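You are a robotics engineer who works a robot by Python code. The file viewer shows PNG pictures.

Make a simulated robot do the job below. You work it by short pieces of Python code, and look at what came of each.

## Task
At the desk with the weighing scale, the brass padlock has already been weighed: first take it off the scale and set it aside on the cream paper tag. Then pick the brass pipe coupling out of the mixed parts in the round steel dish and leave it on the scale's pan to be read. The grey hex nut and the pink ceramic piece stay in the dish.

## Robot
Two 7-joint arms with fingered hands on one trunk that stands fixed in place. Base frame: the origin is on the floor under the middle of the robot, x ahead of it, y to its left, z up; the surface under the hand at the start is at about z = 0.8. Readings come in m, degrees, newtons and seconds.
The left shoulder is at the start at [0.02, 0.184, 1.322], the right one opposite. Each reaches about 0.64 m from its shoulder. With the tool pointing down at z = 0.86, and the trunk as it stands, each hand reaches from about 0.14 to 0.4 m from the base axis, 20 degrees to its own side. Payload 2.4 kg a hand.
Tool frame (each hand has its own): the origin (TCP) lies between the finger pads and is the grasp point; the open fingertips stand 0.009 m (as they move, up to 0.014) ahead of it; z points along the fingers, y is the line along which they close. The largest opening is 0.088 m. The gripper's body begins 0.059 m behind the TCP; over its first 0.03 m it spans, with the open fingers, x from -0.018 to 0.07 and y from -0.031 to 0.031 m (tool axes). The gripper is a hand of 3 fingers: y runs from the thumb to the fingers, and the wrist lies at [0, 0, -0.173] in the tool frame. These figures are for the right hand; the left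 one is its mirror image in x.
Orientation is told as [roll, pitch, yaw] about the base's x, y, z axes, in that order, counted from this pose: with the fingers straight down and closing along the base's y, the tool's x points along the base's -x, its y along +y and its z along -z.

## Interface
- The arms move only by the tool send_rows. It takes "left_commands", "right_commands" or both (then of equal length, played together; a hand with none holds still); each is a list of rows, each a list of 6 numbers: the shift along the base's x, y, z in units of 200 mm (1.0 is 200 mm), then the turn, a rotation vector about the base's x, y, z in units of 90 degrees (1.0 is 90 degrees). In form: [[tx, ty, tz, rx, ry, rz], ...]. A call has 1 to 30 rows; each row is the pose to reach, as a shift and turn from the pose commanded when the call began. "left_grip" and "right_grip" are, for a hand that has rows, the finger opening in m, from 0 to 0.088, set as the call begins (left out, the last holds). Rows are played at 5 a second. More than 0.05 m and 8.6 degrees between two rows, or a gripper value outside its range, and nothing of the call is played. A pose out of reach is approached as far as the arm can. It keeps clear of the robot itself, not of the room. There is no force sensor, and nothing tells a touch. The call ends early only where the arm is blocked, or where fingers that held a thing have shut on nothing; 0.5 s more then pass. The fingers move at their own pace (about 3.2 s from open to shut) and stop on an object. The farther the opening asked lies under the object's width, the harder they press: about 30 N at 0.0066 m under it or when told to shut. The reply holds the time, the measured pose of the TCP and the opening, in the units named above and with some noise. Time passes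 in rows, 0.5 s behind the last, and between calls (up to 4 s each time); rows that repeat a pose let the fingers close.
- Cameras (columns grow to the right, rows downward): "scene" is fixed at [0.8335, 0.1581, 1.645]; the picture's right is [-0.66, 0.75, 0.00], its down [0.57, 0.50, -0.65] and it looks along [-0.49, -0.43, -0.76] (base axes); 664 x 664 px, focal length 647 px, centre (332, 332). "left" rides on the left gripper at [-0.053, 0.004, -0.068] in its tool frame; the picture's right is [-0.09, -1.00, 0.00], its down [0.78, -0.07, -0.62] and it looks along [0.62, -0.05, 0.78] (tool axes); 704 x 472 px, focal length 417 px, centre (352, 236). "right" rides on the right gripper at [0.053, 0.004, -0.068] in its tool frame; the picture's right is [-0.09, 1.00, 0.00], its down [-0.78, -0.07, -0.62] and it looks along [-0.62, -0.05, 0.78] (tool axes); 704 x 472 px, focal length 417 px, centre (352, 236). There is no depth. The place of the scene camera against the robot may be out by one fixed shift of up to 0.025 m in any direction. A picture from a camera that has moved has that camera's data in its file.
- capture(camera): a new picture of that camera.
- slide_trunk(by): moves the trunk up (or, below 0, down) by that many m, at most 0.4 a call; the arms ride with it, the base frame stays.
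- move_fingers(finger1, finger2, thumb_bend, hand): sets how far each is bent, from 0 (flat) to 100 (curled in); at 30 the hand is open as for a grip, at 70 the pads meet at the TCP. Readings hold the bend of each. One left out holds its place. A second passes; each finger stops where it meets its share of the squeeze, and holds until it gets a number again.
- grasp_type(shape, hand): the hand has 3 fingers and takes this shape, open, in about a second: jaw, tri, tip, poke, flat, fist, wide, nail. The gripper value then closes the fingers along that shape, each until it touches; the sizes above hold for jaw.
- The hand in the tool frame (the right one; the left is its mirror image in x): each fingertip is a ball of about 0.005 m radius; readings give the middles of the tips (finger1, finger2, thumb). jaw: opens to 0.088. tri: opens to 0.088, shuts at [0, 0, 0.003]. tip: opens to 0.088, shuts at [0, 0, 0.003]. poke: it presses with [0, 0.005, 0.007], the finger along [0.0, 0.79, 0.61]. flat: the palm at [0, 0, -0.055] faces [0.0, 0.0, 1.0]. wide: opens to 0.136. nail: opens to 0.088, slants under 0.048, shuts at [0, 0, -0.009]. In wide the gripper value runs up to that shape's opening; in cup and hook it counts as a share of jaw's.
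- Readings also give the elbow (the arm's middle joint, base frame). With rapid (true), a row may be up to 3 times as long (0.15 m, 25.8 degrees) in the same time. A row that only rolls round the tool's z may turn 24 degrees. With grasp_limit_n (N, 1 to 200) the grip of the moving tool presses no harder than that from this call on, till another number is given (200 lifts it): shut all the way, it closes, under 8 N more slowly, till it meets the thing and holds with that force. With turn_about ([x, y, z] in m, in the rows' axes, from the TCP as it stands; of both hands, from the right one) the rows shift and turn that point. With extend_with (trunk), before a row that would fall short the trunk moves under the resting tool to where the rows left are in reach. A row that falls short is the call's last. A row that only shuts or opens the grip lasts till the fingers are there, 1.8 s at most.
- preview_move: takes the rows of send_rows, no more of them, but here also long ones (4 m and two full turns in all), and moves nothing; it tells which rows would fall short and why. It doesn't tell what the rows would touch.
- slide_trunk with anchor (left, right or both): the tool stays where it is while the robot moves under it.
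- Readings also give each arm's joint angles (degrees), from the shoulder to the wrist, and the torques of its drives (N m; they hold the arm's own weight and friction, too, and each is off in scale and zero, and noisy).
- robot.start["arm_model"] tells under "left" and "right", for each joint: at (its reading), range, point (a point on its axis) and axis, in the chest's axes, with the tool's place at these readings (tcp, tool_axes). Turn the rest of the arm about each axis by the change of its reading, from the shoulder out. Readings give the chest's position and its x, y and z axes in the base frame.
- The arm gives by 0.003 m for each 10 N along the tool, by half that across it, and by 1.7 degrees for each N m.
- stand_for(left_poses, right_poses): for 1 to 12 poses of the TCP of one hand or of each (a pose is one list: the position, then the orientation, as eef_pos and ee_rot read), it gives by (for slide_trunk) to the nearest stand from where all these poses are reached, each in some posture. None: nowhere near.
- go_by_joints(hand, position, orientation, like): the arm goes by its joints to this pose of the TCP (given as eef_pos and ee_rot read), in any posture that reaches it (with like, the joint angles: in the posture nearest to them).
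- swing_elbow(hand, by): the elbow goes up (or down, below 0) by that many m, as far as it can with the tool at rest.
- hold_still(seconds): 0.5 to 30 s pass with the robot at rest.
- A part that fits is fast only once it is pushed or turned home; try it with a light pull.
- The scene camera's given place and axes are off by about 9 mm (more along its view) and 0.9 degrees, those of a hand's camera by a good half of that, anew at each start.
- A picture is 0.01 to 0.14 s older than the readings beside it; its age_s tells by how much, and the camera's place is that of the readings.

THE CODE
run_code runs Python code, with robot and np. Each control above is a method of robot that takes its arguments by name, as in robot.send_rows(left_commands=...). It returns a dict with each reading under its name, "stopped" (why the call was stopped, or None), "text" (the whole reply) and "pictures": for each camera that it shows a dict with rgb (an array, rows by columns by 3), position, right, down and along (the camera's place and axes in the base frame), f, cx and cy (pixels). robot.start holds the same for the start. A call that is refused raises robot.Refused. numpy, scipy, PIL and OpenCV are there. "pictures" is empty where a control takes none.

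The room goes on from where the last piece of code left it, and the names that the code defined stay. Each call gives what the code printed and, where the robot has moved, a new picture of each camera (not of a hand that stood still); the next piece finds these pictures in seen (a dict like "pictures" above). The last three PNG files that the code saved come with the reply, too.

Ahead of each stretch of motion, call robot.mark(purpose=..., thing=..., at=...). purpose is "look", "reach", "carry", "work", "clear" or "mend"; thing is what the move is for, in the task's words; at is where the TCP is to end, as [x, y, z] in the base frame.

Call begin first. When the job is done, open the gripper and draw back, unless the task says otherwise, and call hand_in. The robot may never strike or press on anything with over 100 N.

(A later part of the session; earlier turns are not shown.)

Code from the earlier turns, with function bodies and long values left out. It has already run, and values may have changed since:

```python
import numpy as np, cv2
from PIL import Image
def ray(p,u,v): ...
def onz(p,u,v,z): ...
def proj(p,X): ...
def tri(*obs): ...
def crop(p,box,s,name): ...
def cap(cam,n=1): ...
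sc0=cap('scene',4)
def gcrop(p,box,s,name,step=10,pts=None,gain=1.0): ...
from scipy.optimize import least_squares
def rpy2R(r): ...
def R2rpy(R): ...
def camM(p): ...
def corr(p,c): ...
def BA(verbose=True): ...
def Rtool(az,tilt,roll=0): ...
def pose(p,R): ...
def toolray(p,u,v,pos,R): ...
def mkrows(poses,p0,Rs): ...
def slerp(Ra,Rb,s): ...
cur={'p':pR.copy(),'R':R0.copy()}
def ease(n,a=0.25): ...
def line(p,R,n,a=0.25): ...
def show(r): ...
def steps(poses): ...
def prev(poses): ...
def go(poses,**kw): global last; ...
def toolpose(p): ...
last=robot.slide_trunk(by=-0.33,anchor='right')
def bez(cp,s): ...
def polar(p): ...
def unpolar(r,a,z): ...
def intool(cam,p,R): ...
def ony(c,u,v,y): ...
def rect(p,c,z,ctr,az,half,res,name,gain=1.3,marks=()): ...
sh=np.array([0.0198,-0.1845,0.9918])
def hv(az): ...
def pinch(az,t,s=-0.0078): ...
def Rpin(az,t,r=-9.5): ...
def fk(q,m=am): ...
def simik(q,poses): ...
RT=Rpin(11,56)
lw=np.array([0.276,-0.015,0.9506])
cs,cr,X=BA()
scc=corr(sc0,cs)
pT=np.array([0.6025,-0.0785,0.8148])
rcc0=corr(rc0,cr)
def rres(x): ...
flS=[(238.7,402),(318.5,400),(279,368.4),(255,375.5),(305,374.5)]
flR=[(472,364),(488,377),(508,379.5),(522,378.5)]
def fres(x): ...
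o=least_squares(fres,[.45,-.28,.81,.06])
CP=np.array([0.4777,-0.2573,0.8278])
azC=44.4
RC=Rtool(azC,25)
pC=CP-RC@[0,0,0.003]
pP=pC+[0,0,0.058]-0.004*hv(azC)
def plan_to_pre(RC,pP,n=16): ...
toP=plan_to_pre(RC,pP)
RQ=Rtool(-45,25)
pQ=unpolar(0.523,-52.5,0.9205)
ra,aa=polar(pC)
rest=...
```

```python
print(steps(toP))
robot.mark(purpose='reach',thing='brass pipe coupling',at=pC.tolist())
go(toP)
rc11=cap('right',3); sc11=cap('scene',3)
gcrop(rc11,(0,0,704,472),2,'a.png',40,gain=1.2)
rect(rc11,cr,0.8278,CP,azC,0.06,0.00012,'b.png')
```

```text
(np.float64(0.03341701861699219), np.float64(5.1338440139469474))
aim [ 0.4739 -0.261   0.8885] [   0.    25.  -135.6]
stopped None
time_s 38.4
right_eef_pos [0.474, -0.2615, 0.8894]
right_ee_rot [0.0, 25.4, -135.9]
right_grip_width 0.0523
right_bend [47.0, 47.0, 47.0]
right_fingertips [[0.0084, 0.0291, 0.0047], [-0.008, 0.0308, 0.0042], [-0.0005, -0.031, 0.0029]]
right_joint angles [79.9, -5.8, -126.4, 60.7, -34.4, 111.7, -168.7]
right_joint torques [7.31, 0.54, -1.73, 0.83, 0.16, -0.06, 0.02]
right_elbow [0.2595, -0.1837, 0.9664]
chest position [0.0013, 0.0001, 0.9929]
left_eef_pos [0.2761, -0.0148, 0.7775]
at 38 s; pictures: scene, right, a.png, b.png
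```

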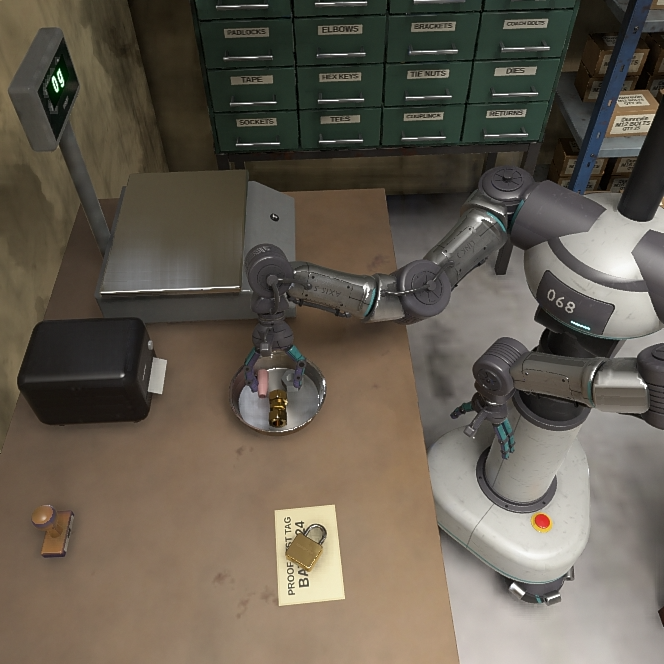

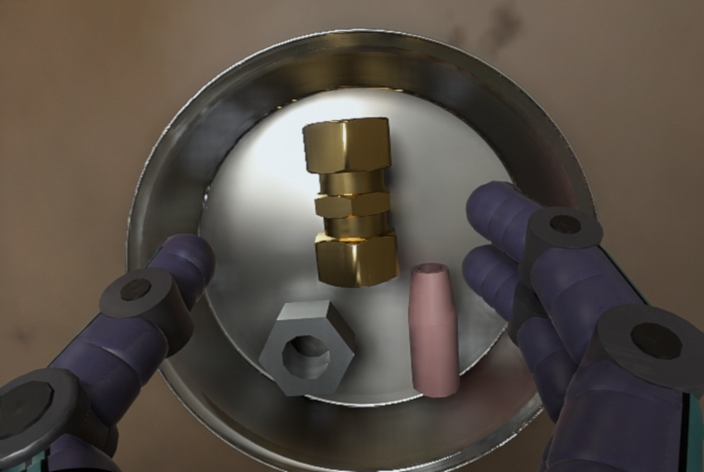

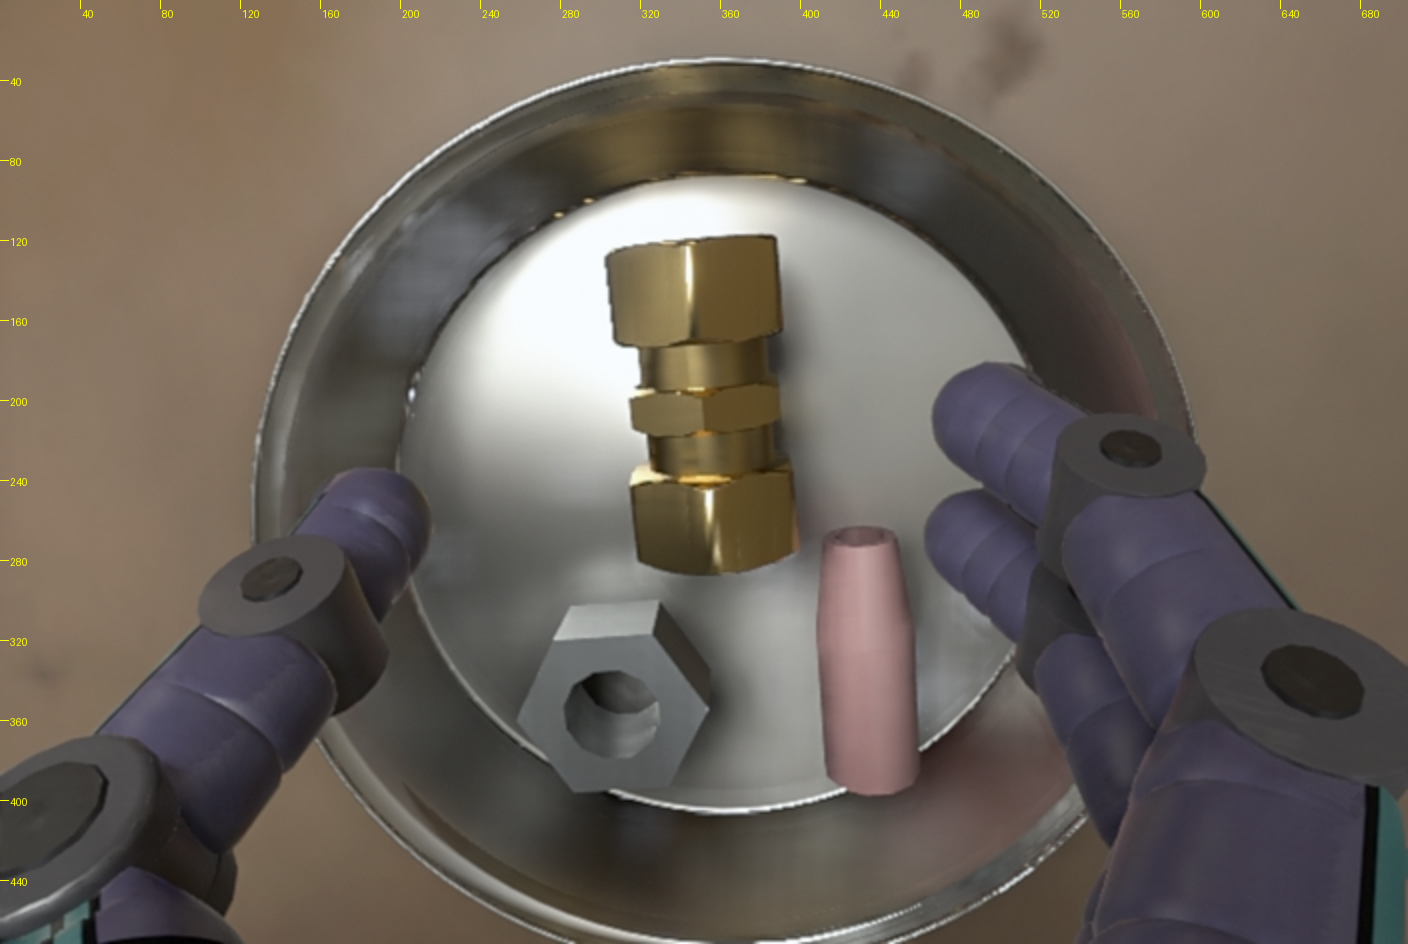

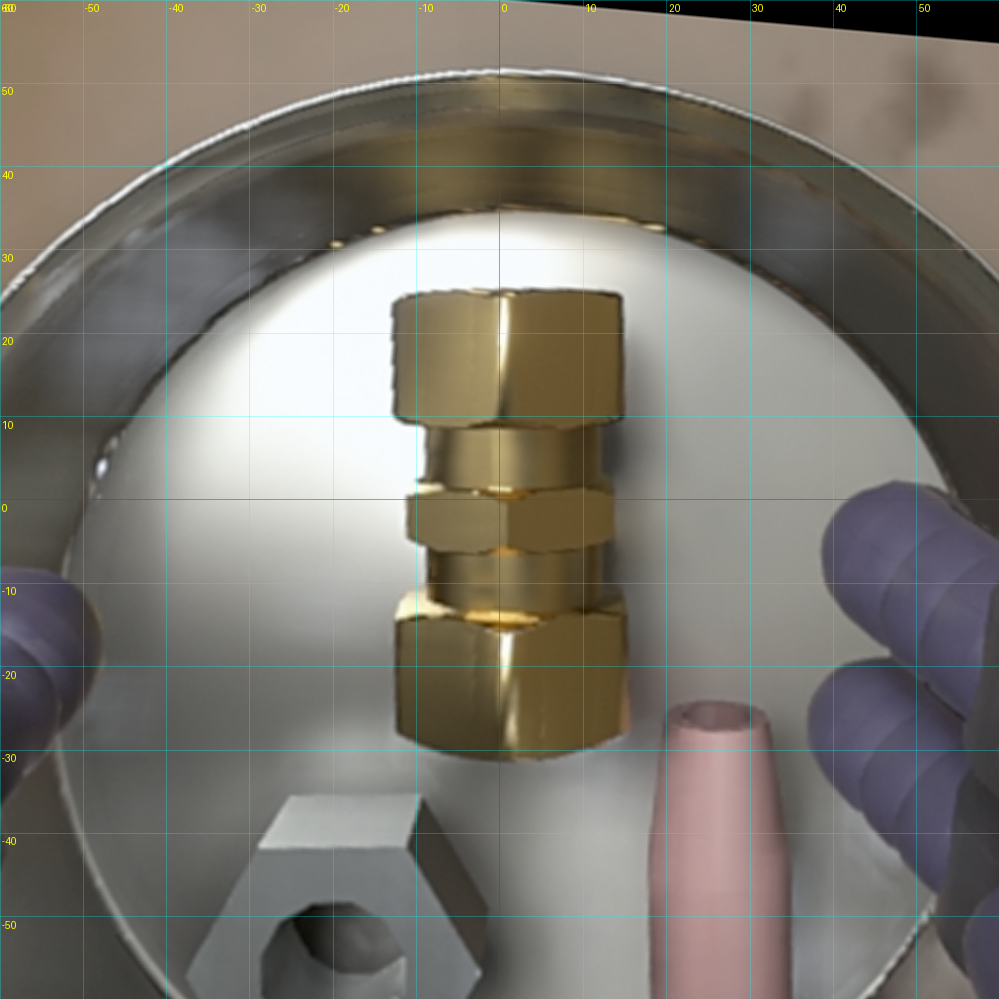

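```python
r11=corr(rc11,cr)
print('nut',tri((scc,292.4,377.4),(rcc0,522.8,346.8),(r11,306,357)))
print('pink tip',tri((scc,262.3,395.8),(rcc0,504.5,368),(r11,430,268)))
top,e=tri((scc,277.5,414.5),(rcc0,545,385),(r11,345,145)); print('far nut top',top,e)
def rv(az): a=np.radians(az); return np.array([np.sin(a),-np.cos(a),0])
CP2=CP+0.0011*rv(azC)-0.0008*hv(azC); CP2[2]=0.8272
RC=Rtool(44.8,25); pC=CP2-RC@[0,-0.0003,0.003]
ps=[(bez([cur['p'],pC+[0,0,0.03],pC],s),slerp(cur['R'],RC,s)) for s in ease(8,0.45)]
r=prev(ps)
if 'short' not in r['text'] and abs(top[2]-0.8425)<0.003:
    robot.mark(purpose='reach',thing='brass pipe coupling',at=pC.tolist())
    go(ps,right_grip=0.044)
    rc12=cap('right',2); sc12=cap('scene',3)
    gcrop(sc12,(222,335,336,442),9,'a.png',10,gain=1.2)
    rect(rc12,cr,0.8275,CP,azC,0.045,0.0001,'b.png')
```

```text
nut (array([ 0.42301171, -0.28160624,  0.83060712]), [array([-0.6,  0.6]), array([-0.4,  0. ]), array([-3.9,  2.3])])
pink tip (array([ 0.47612958, -0.294811  ,  0.82483469]), [array([-0.4,  0.4]), array([0. , 0.2]), array([-2. ,  1.7])])
far nut top [ 0.49086197 -0.2447792   0.84277088] [array([-0.6, -0.4]), array([-0.2, -0.4]), array([-3.3, -2.2])]
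(np.float64(0.012731318808539798), np.float64(0.08636363636363942)) every row is in reach
right fingertips at the last pose, as now bent (base frame): [[0.504, -0.274, 0.83], [0.495, -0.285, 0.823], [0.456, -0.236, 0.827]]
aim [ 0.4772 -0.2598  0.8299] [   0.    25.  -135.2]
stopped None
time_s 40.5
right_eef_pos [0.4773, -0.2595, 0.8295]
right_ee_rot [0.0, 24.9, -135.5]
right_grip_width 0.0435
right_bend [50.0, 50.0, 50.0]
right_fingertips [[0.0077, 0.0272, 0.0031], [-0.0081, 0.0267, 0.0028], [-0.0002, -0.0277, 0.0024]]
right_joint angles [72.7, -6.7, -124.0, 60.4, -32.2, 104.6, -170.9]
right_joint torques [7.86, 0.56, -1.74, 1.21, 0.11, 0.0, 0.04]
right_elbow [0.2524, -0.1814, 0.935]
chest position [0.0013, 0.0001, 0.9929]
left_eef_pos [0.2761, -0.0148, 0.7776]
at 40 s; pictures: scene, right, a.png, b.png
```

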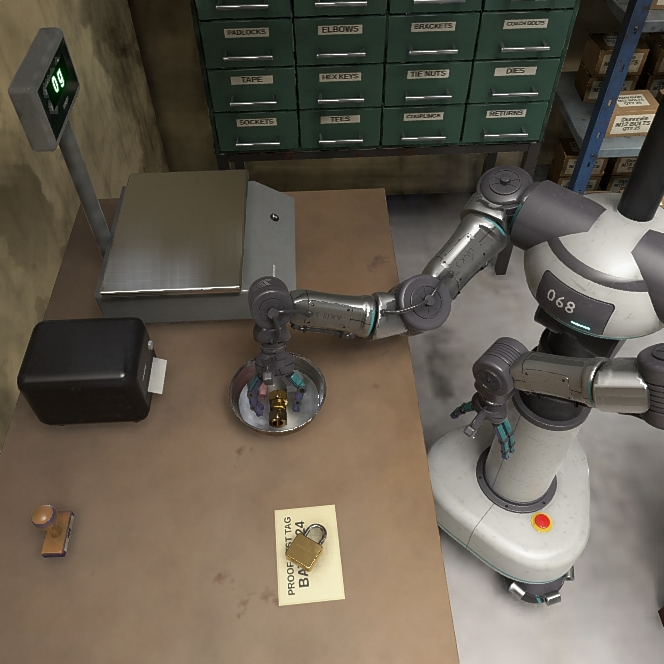

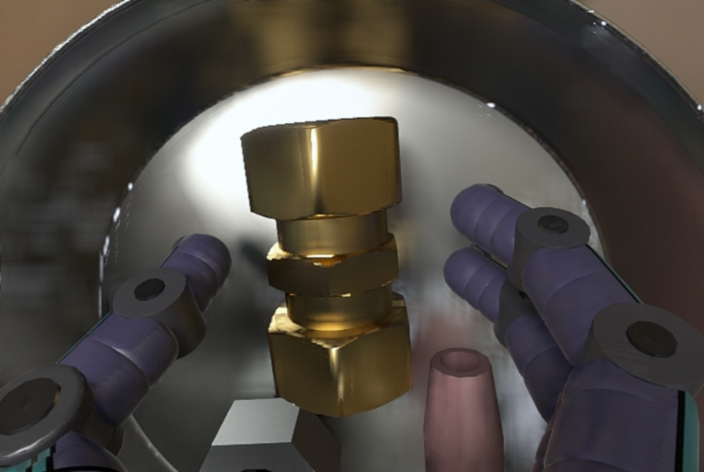

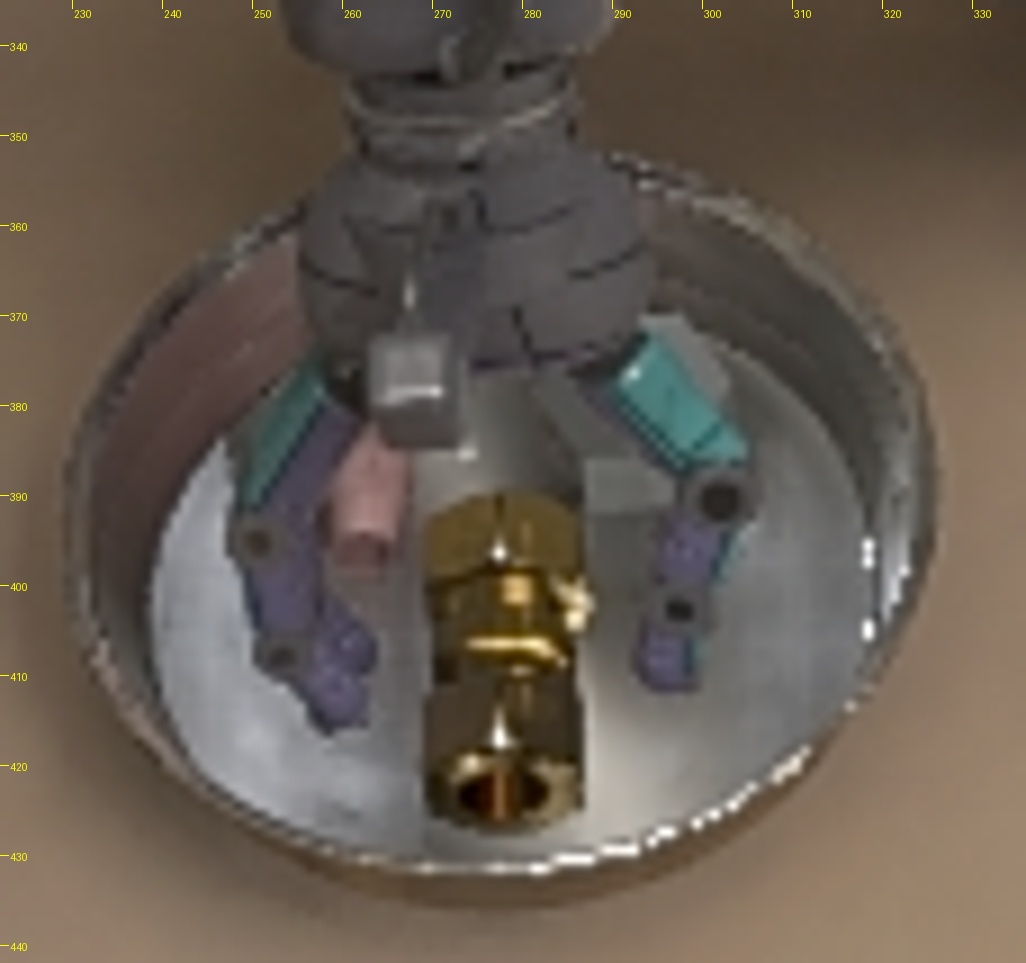

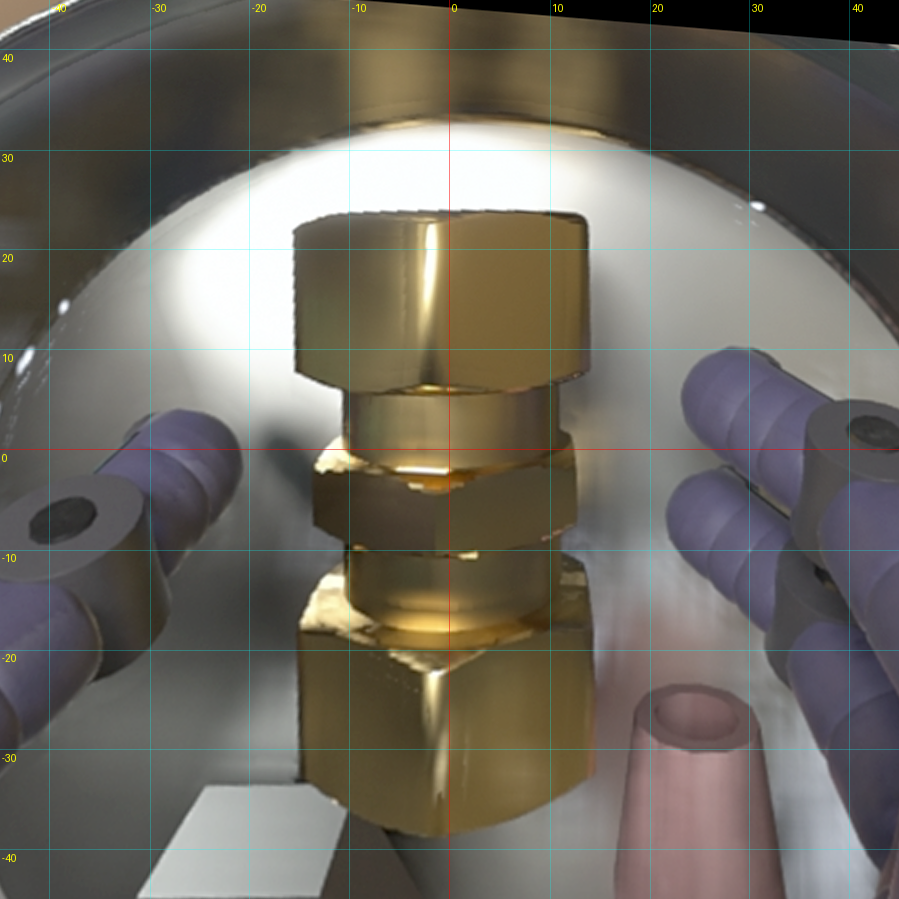

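```python
pC2=pC-0.001*hv(azC)-0.0007*rv(azC)
robot.mark(purpose='reach',thing='brass pipe coupling',at=pC2.tolist())
go([(pC2,RC)]*5,right_grip=0.013,grasp_limit_n=15)
stC=last
rc13=cap('right',2); sc13=cap('scene',3)
gcrop(sc13,(222,335,336,442),9,'a.png',10,gain=1.2)
rect(rc13,cr,0.8275,CP,azC,0.045,0.0001,'b.png')
```

```text
aim [ 0.476  -0.26    0.8299] [  -0.    25.  -135.2]
stopped None
time_s 41.9
right_eef_pos [0.476, -0.2593, 0.8305]
right_ee_rot [-0.1, 25.0, -135.6]
right_grip_width 0.0201
right_bend [61.0, 62.0, 61.0]
right_fingertips [[0.0081, 0.014, 0.0028], [-0.008, 0.0136, 0.002], [-0.0001, -0.0145, 0.0028]]
right_joint angles [72.6, -6.9, -124.0, 61.1, -32.3, 105.0, -171.1]
right_joint torques [7.81, 0.27, -1.79, 1.26, 0.16, 0.04, 0.02]
right_elbow [0.2514, -0.177, 0.9346]
chest position [0.0013, 0.0001, 0.9929]
left_eef_pos [0.2762, -0.0148, 0.7776]
at 42 s; pictures: scene, right, a.png, b.png
```

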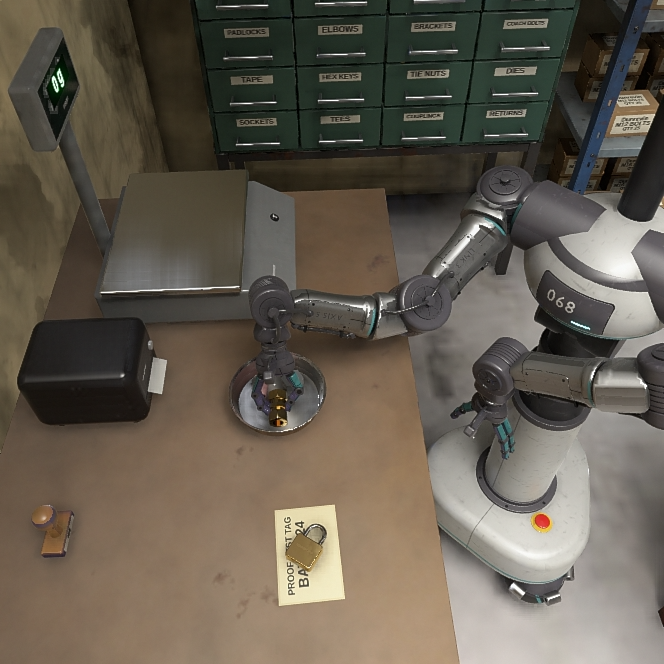

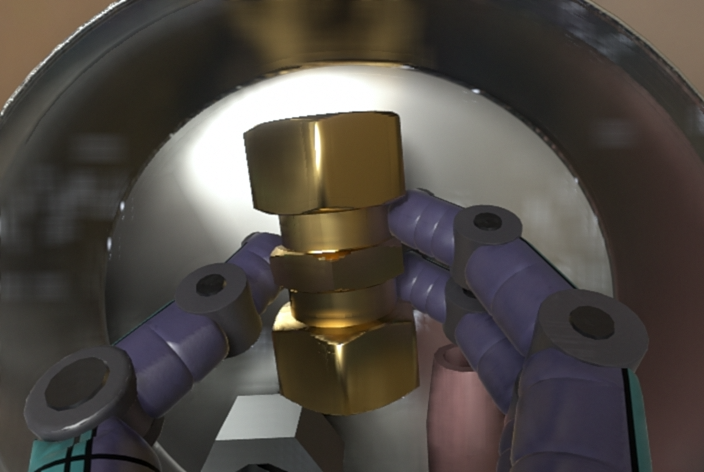

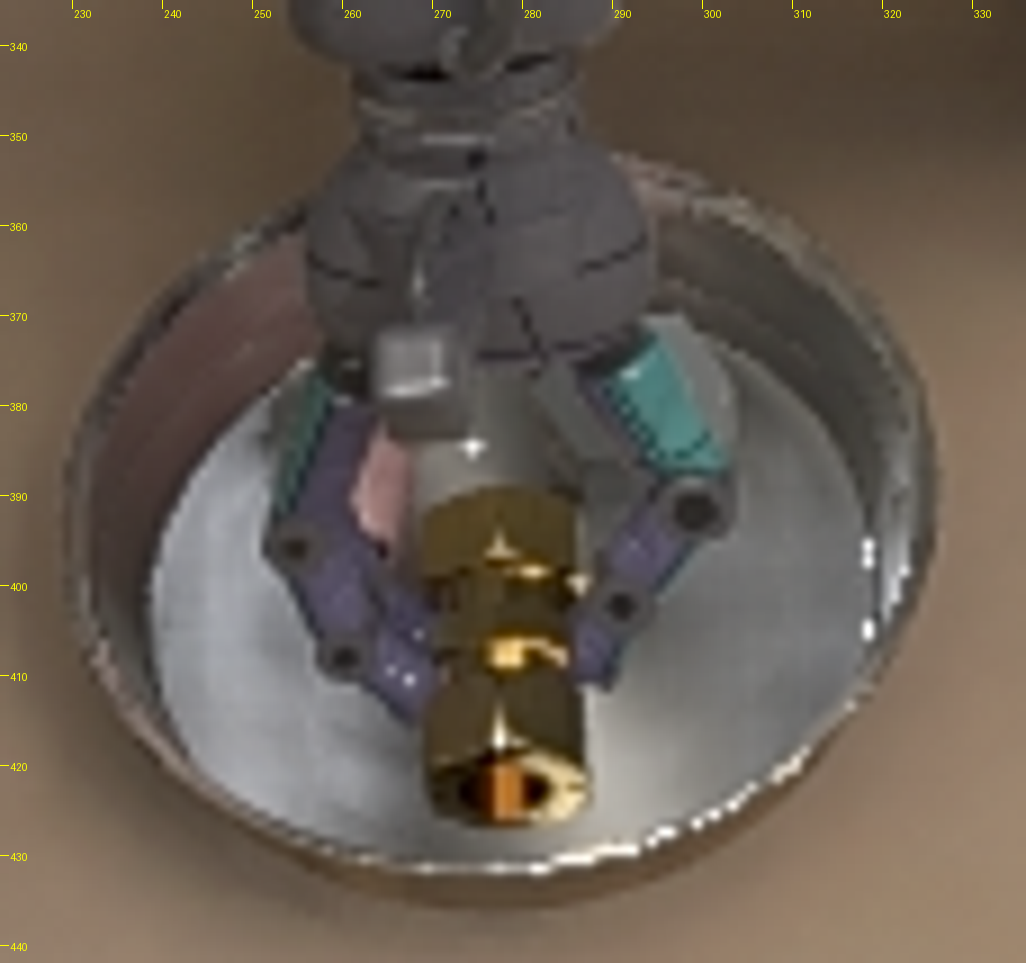

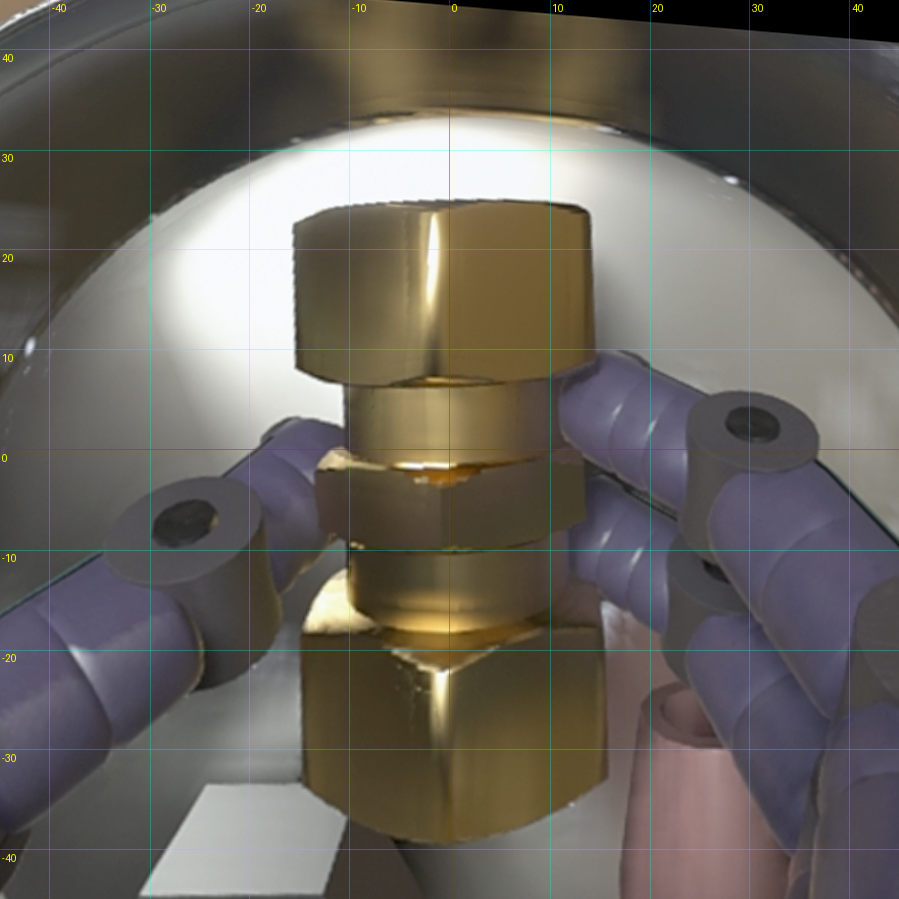

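```python
RQ=Rtool(-46,25); pQ=unpolar(0.521,-52.5,0.9212); pQh=unpolar(0.515,-52.2,0.942)
p0=cur['p'].copy()
cps=[p0,p0+[0,0,0.06],p0+[0.003,0.0,0.135],np.array([0.475,-0.38,0.975]),np.array([0.405,-0.52,0.965]),pQh+[0.006,0.012,0.028],pQh]
ss=np.linspace(0,1,400); B=np.array([bez(cps,s) for s in ss]); al=np.r_[0,np.cumsum(np.linalg.norm(np.diff(B,axis=0),axis=1))]; al/=al[-1]
car2=[]
for u in ease(22,0.28):
    s=np.interp(u,al,ss); w=np.clip((u-0.08)/0.92,0,1)
    car2.append((bez(cps,s),slerp(RC,RQ,0.6*w+0.4*w*w*(3-2*w))))
for (p,R),(q,pts) in zip(car2,simik(last['right_joint angles'],car2)):
    print(p.round(3),np.linalg.norm(p-0.173*R[:,2]-sh).round(3),q.round(0),pts[3].round(3))
r=prev(car2+[(pQ,RQ)])
ok=all(p[2]>0.938 for p,R in car2 if p[1]<-0.37) and all(np.linalg.norm(p[:2]-p0[:2])<0.008 for p,R in car2 if p[2]<0.865)
print(ok)
if ok and 'short' not in r['text'] and steps(car2)[1]<8.5:
    robot.mark(purpose='carry',thing='brass pipe coupling',at=pQ.tolist())
    go(car2)
    rc14=cap('right',2); sc14=cap('scene',3)
    gcrop(sc14,(130,150,270,260),7,'a.png',10,gain=1.3)
```

```text
[ 0.476 -0.26   0.832] 0.424 [  73.   -7. -124.   61.  -32.  105. -171.] [ 0.254 -0.179  0.936]
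[ 0.476 -0.26   0.839] 0.424 [  74.   -6. -124.   61.  -33.  106. -171.] [ 0.255 -0.179  0.94 ]
[ 0.476 -0.26   0.851] 0.424 [  75.   -6. -125.   60.  -33.  107. -170.] [ 0.256 -0.18   0.946]
[ 0.476 -0.262  0.866] 0.426 [  78.   -6. -125.   59.  -34.  109. -170.] [ 0.258 -0.183  0.955]
[ 0.476 -0.267  0.886] 0.426 [  80.   -5. -126.   59.  -35.  110. -167.] [ 0.259 -0.185  0.966]
[ 0.475 -0.279  0.908] 0.427 [  83.   -3. -126.   59.  -37.  111. -163.] [ 0.26  -0.191  0.979]
[ 0.471 -0.3    0.927] 0.429 [  86.   -1. -127.   58.  -38.  111. -160.] [ 0.26  -0.202  0.991]
[ 0.466 -0.324  0.941] 0.43 [  88.    2. -127.   57.  -40.  111. -156.] [ 0.258 -0.214  1.   ]
[ 0.459 -0.35   0.95 ] 0.431 [  90.    5. -127.   56.  -41.  110. -152.] [ 0.256 -0.226  1.006]
[ 0.451 -0.376  0.956] 0.432 [  91.    8. -127.   55.  -43.  109. -149.] [ 0.254 -0.238  1.011]
[ 0.442 -0.402  0.96 ] 0.433 [  91.   11. -127.   55.  -44.  107. -145.] [ 0.25  -0.25   1.014]
[ 0.431 -0.428  0.963] 0.434 [  92.   14. -127.   54.  -46.  106. -140.] [ 0.246 -0.262  1.017]
[ 0.42  -0.454  0.965] 0.436 [  93.   17. -127.   52.  -47.  104. -136.] [ 0.241 -0.274  1.019]
[ 0.408 -0.48   0.965] 0.439 [  94.   20. -128.   50.  -49.  102. -131.] [ 0.235 -0.287  1.022]
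[ 0.394 -0.504  0.965] 0.442 [  94.   24. -128.   48.  -50.   99. -127.] [ 0.228 -0.3    1.025]
[ 0.38  -0.529  0.963] 0.446 [  95.   28. -128.   44.  -52.   97. -122.] [ 0.219 -0.314  1.027]
[ 0.366 -0.55   0.961] 0.45 [  96.   31. -128.   41.  -53.   95. -118.] [ 0.21  -0.327  1.03 ]
[ 0.355 -0.566  0.958] 0.453 [  97.   35. -129.   38.  -53.   93. -115.] [ 0.202 -0.337  1.031]
[ 0.345 -0.578  0.954] 0.454 [  97.   37. -129.   35.  -54.   91. -113.] [ 0.195 -0.345  1.032]
[ 0.339 -0.587  0.949] 0.455 [  97.   38. -128.   34.  -54.   90. -112.] [ 0.191 -0.349  1.03 ]
[ 0.336 -0.59   0.944] 0.455 [  96.   39. -128.   34.  -54.   89. -112.] [ 0.19  -0.351  1.027]
[ 0.335 -0.591  0.942] 0.455 [  96.   39. -128.   34.  -54.   89. -112.] [ 0.19  -0.351  1.026]
(np.float64(0.028211282620462685), np.float64(7.469818547865713)) every row is in reach
right fingertips at the last pose, as now bent (base frame): [[0.332, -0.613, 0.922], [0.323, -0.602, 0.915], [0.347, -0.588, 0.92]]
True
aim [ 0.3354 -0.5914  0.942 ] [ -0.  25. 134.]
stopped None
time_s 46.8
right_eef_pos [0.3356, -0.5908, 0.9397]
right_ee_rot [-0.2, 24.9, 134.0]
right_grip_width 0.0203
right_bend [61.0, 62.0, 61.0]
right_fingertips [[0.0081, 0.014, 0.0028], [-0.008, 0.0136, 0.002], [-0.0001, -0.0145, 0.0028]]
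right_joint angles [99.1, 36.9, -118.7, 35.3, -64.2, 86.6, -114.0]
right_joint torques [5.44, -1.53, -1.55, 0.72, 0.05, -0.14, 0.01]
right_elbow [0.1945, -0.348, 1.0337]
chest position [-0.0015, 0.0006, 0.9914]
left_eef_pos [0.2761, -0.0149, 0.7776]
at 47 s; pictures: scene, right, a.png
```

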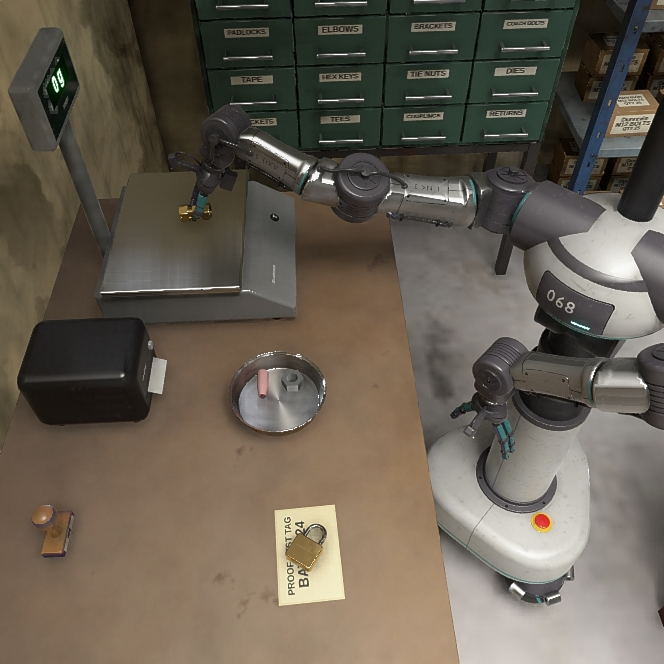

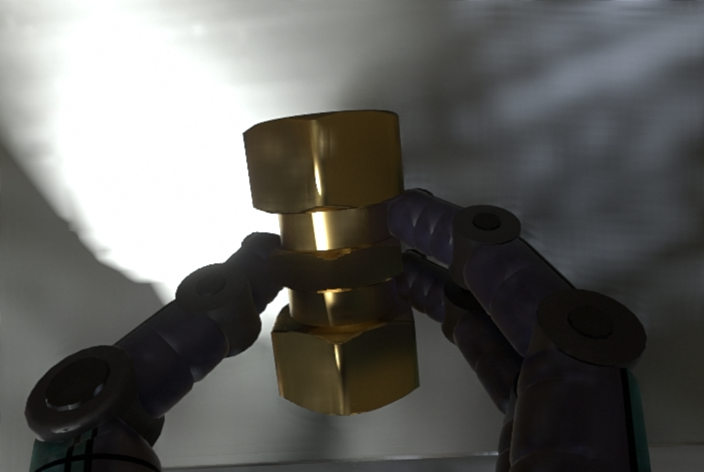

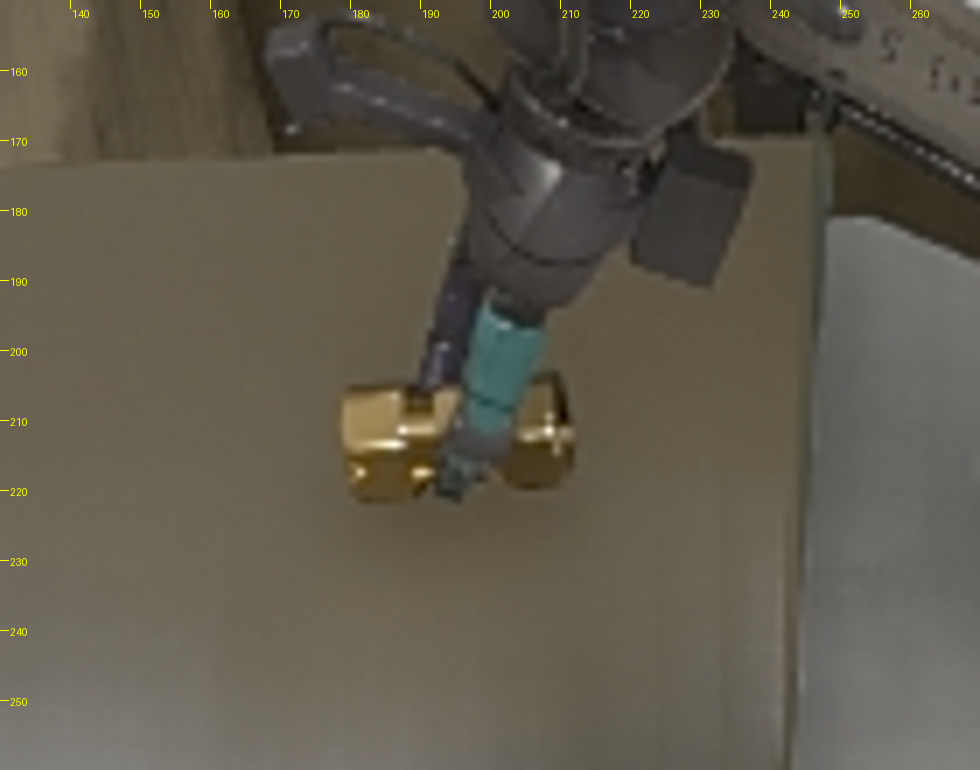

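```python
pQ=unpolar(0.520,-52.4,0.9220)
ps=[(bez([cur['p'],pQ+[0,0,0.008],pQ],s),RQ) for s in ease(6,0.5)]
robot.mark(purpose='carry',thing='brass pipe coupling',at=pQ.tolist())
go(ps)
sc15=cap('scene',3)
gcrop(sc15,(130,150,270,260),7,'a.png',10,gain=1.3)
gcrop(sc15,(20,40,100,130),7,'b.png',10)
```

```text
aim [ 0.3371 -0.5965  0.922 ] [ -0.  25. 134.]
stopped None
time_s 48.2
right_eef_pos [0.3375, -0.5972, 0.9213]
right_ee_rot [-0.2, 24.9, 134.0]
right_grip_width 0.02
right_bend [62.0, 63.0, 61.0]
right_fingertips [[0.0081, 0.014, 0.0028], [-0.008, 0.0136, 0.002], [-0.0002, -0.0153, 0.0023]]
right_joint angles [96.4, 38.3, -116.8, 33.4, -63.2, 83.8, -113.5]
right_joint torques [5.3, -1.24, -1.27, 1.02, 0.09, -0.14, -0.01]
right_elbow [0.1894, -0.3515, 1.0237]
chest position [-0.0015, 0.0006, 0.9914]
left_eef_pos [0.2761, -0.0149, 0.7776]
at 48 s; pictures: scene, right, a.png, b.png
```

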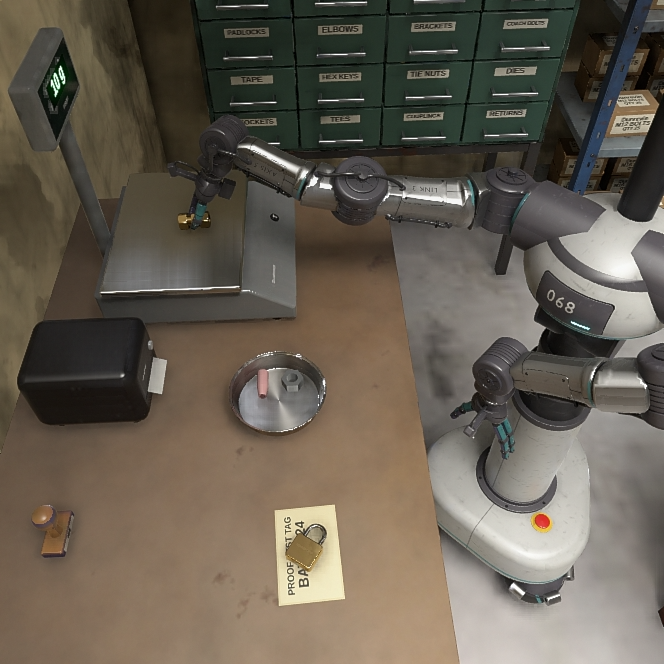

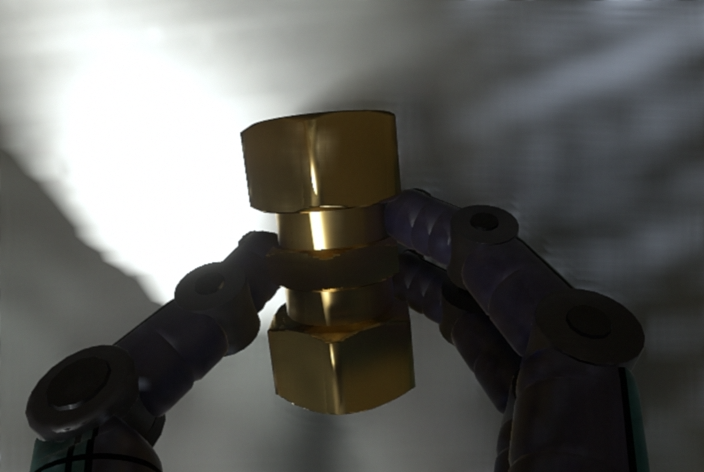

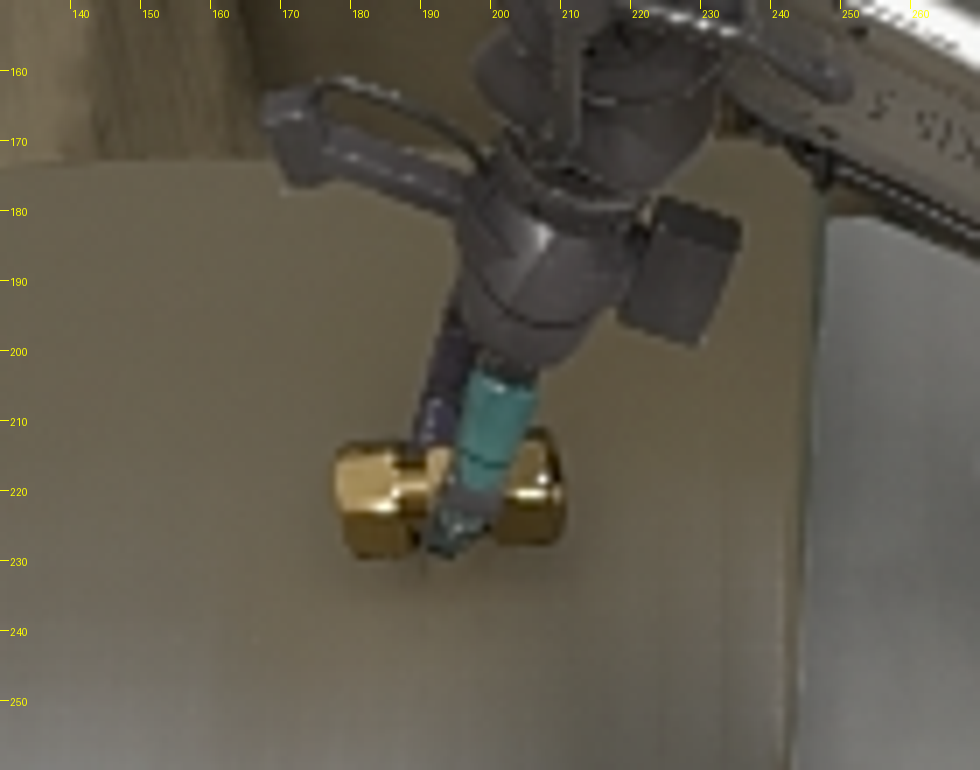

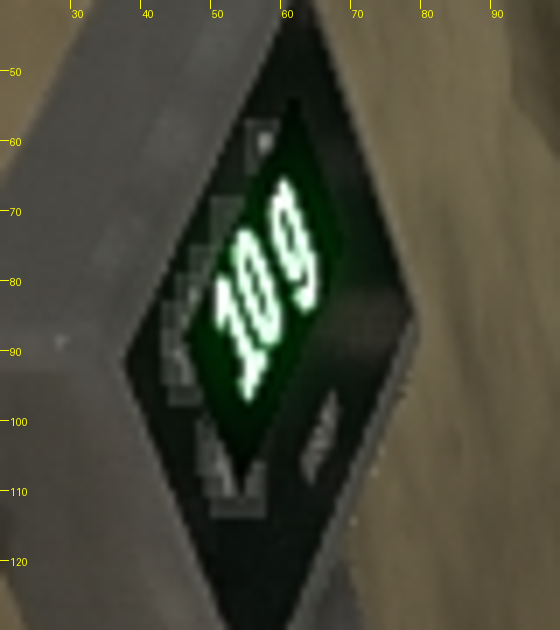

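```python
robot.mark(purpose='clear',thing='brass pipe coupling',at=[0.29,-0.54,1.02])
go([(pQ-[0,0,0.0004],RQ)],right_grip=0.05)
sc16=cap('scene',3)
gcrop(sc16,(130,150,270,260),7,'a.png',10,gain=1.3)
gcrop(sc16,(20,40,100,130),7,'b.png',10)
```

```text
aim [ 0.3371 -0.5965  0.9216] [ -0.  25. 134.]
stopped None
time_s 49.8
right_eef_pos [0.3378, -0.5973, 0.921]
right_ee_rot [-0.2, 24.9, 134.0]
right_grip_width 0.0481
right_bend [48.0, 47.0, 49.0]
right_fingertips [[0.0079, 0.0307, 0.003], [-0.0078, 0.0302, 0.003], [-0.0005, -0.0311, 0.0031]]
right_joint angles [96.4, 38.4, -116.8, 33.1, -63.2, 83.7, -113.4]
right_joint torques [5.2, -0.74, -1.21, 0.71, 0.05, -0.11, 0.01]
right_elbow [0.1903, -0.3499, 1.0235]
chest position [-0.0015, 0.0006, 0.9914]
left_eef_pos [0.2761, -0.0148, 0.7776]
at 50 s; pictures: scene, right, a.png, b.png
```

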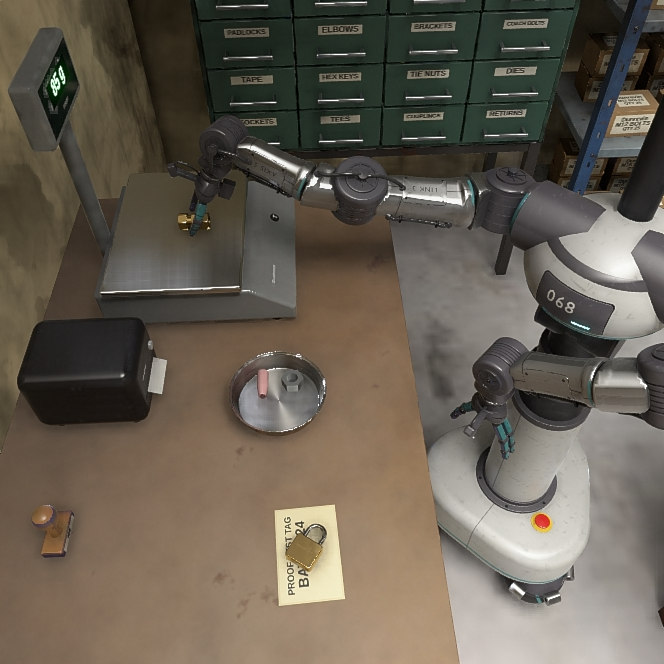

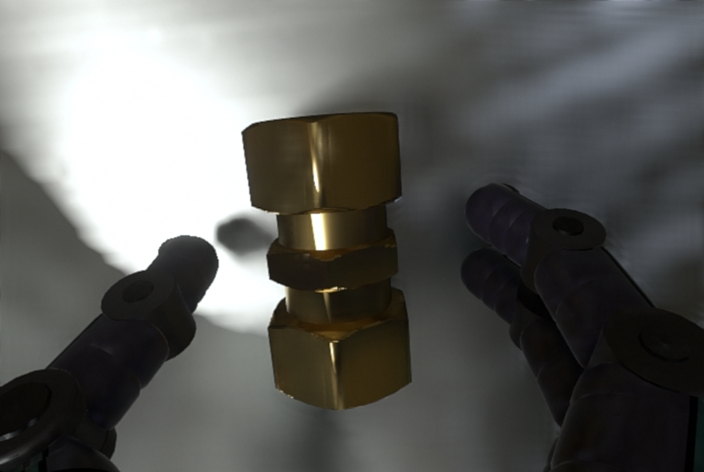

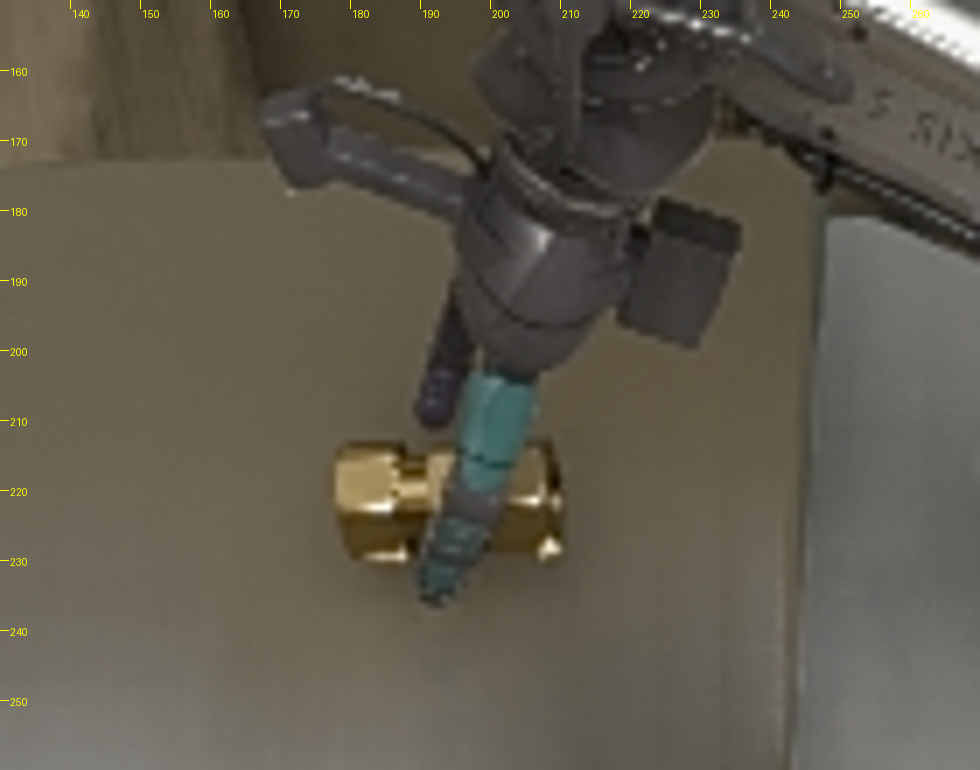

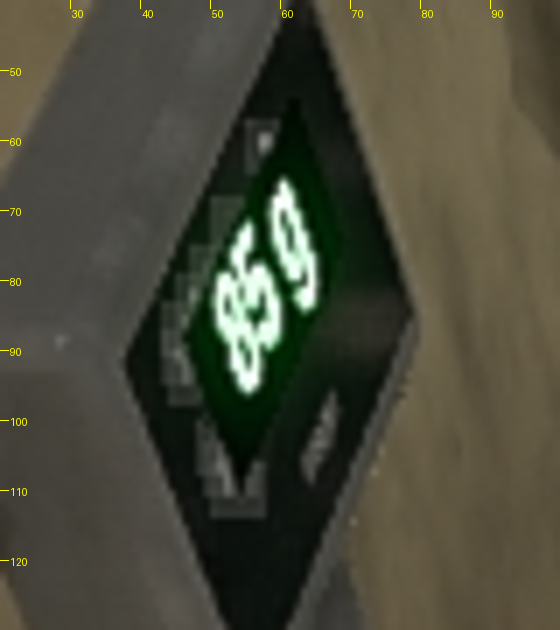

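```python
pE=np.array([0.275,-0.53,1.035]); RE=Rtool(-46,40); p0=cur['p'].copy()
ps=[(bez([p0,p0-0.06*RQ[:,2],pE],s),slerp(RQ,RE,s)) for s in ease(9,0.35)]
r=prev(ps)
if 'short' not in r['text']:
    robot.mark(purpose='clear',thing='brass pipe coupling',at=pE.tolist())
    go(ps,right_grip=0.088)
    scE=cap('scene',4)
    gcrop(scE,(0,20,320,330),3,'a.png',40,gain=1.2)
    a=np.hstack([sc0['rgb'][335:625,215:365],scE['rgb'][335:625,215:365]])
    Image.fromarray(a).resize((a.shape[1]*3,a.shape[0]*3),Image.BICUBIC).save('b.png')
```

```text
(np.float64(0.026488327821829156), np.float64(2.564102564102563)) every row is in reach
right fingertips at the last pose, as now bent (base frame): [[0.259, -0.556, 1.038], [0.25, -0.547, 1.028], [0.298, -0.509, 1.033]]
aim [ 0.275 -0.53   1.035] [  0.  40. 134.]
stopped None
time_s 52.0
right_eef_pos [0.2746, -0.5297, 1.0352]
right_ee_rot [0.0, 39.8, 134.1]
right_grip_width 0.0879
right_bend [30.0, 29.0, 30.0]
right_fingertips [[0.0073, 0.0484, 0.004], [-0.0079, 0.0505, 0.0028], [0.0, -0.0493, 0.0031]]
right_joint angles [103.5, 13.2, -121.8, 89.2, -69.1, 96.4, -142.9]
right_joint torques [5.4, -0.9, -2.33, -0.41, 0.11, -0.08, 0.04]
right_elbow [0.2385, -0.2625, 1.058]
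chest position [-0.0016, 0.0007, 0.9916]
left_eef_pos [0.2761, -0.0148, 0.7776]
at 52 s; pictures: scene, right, a.png, b.png
```

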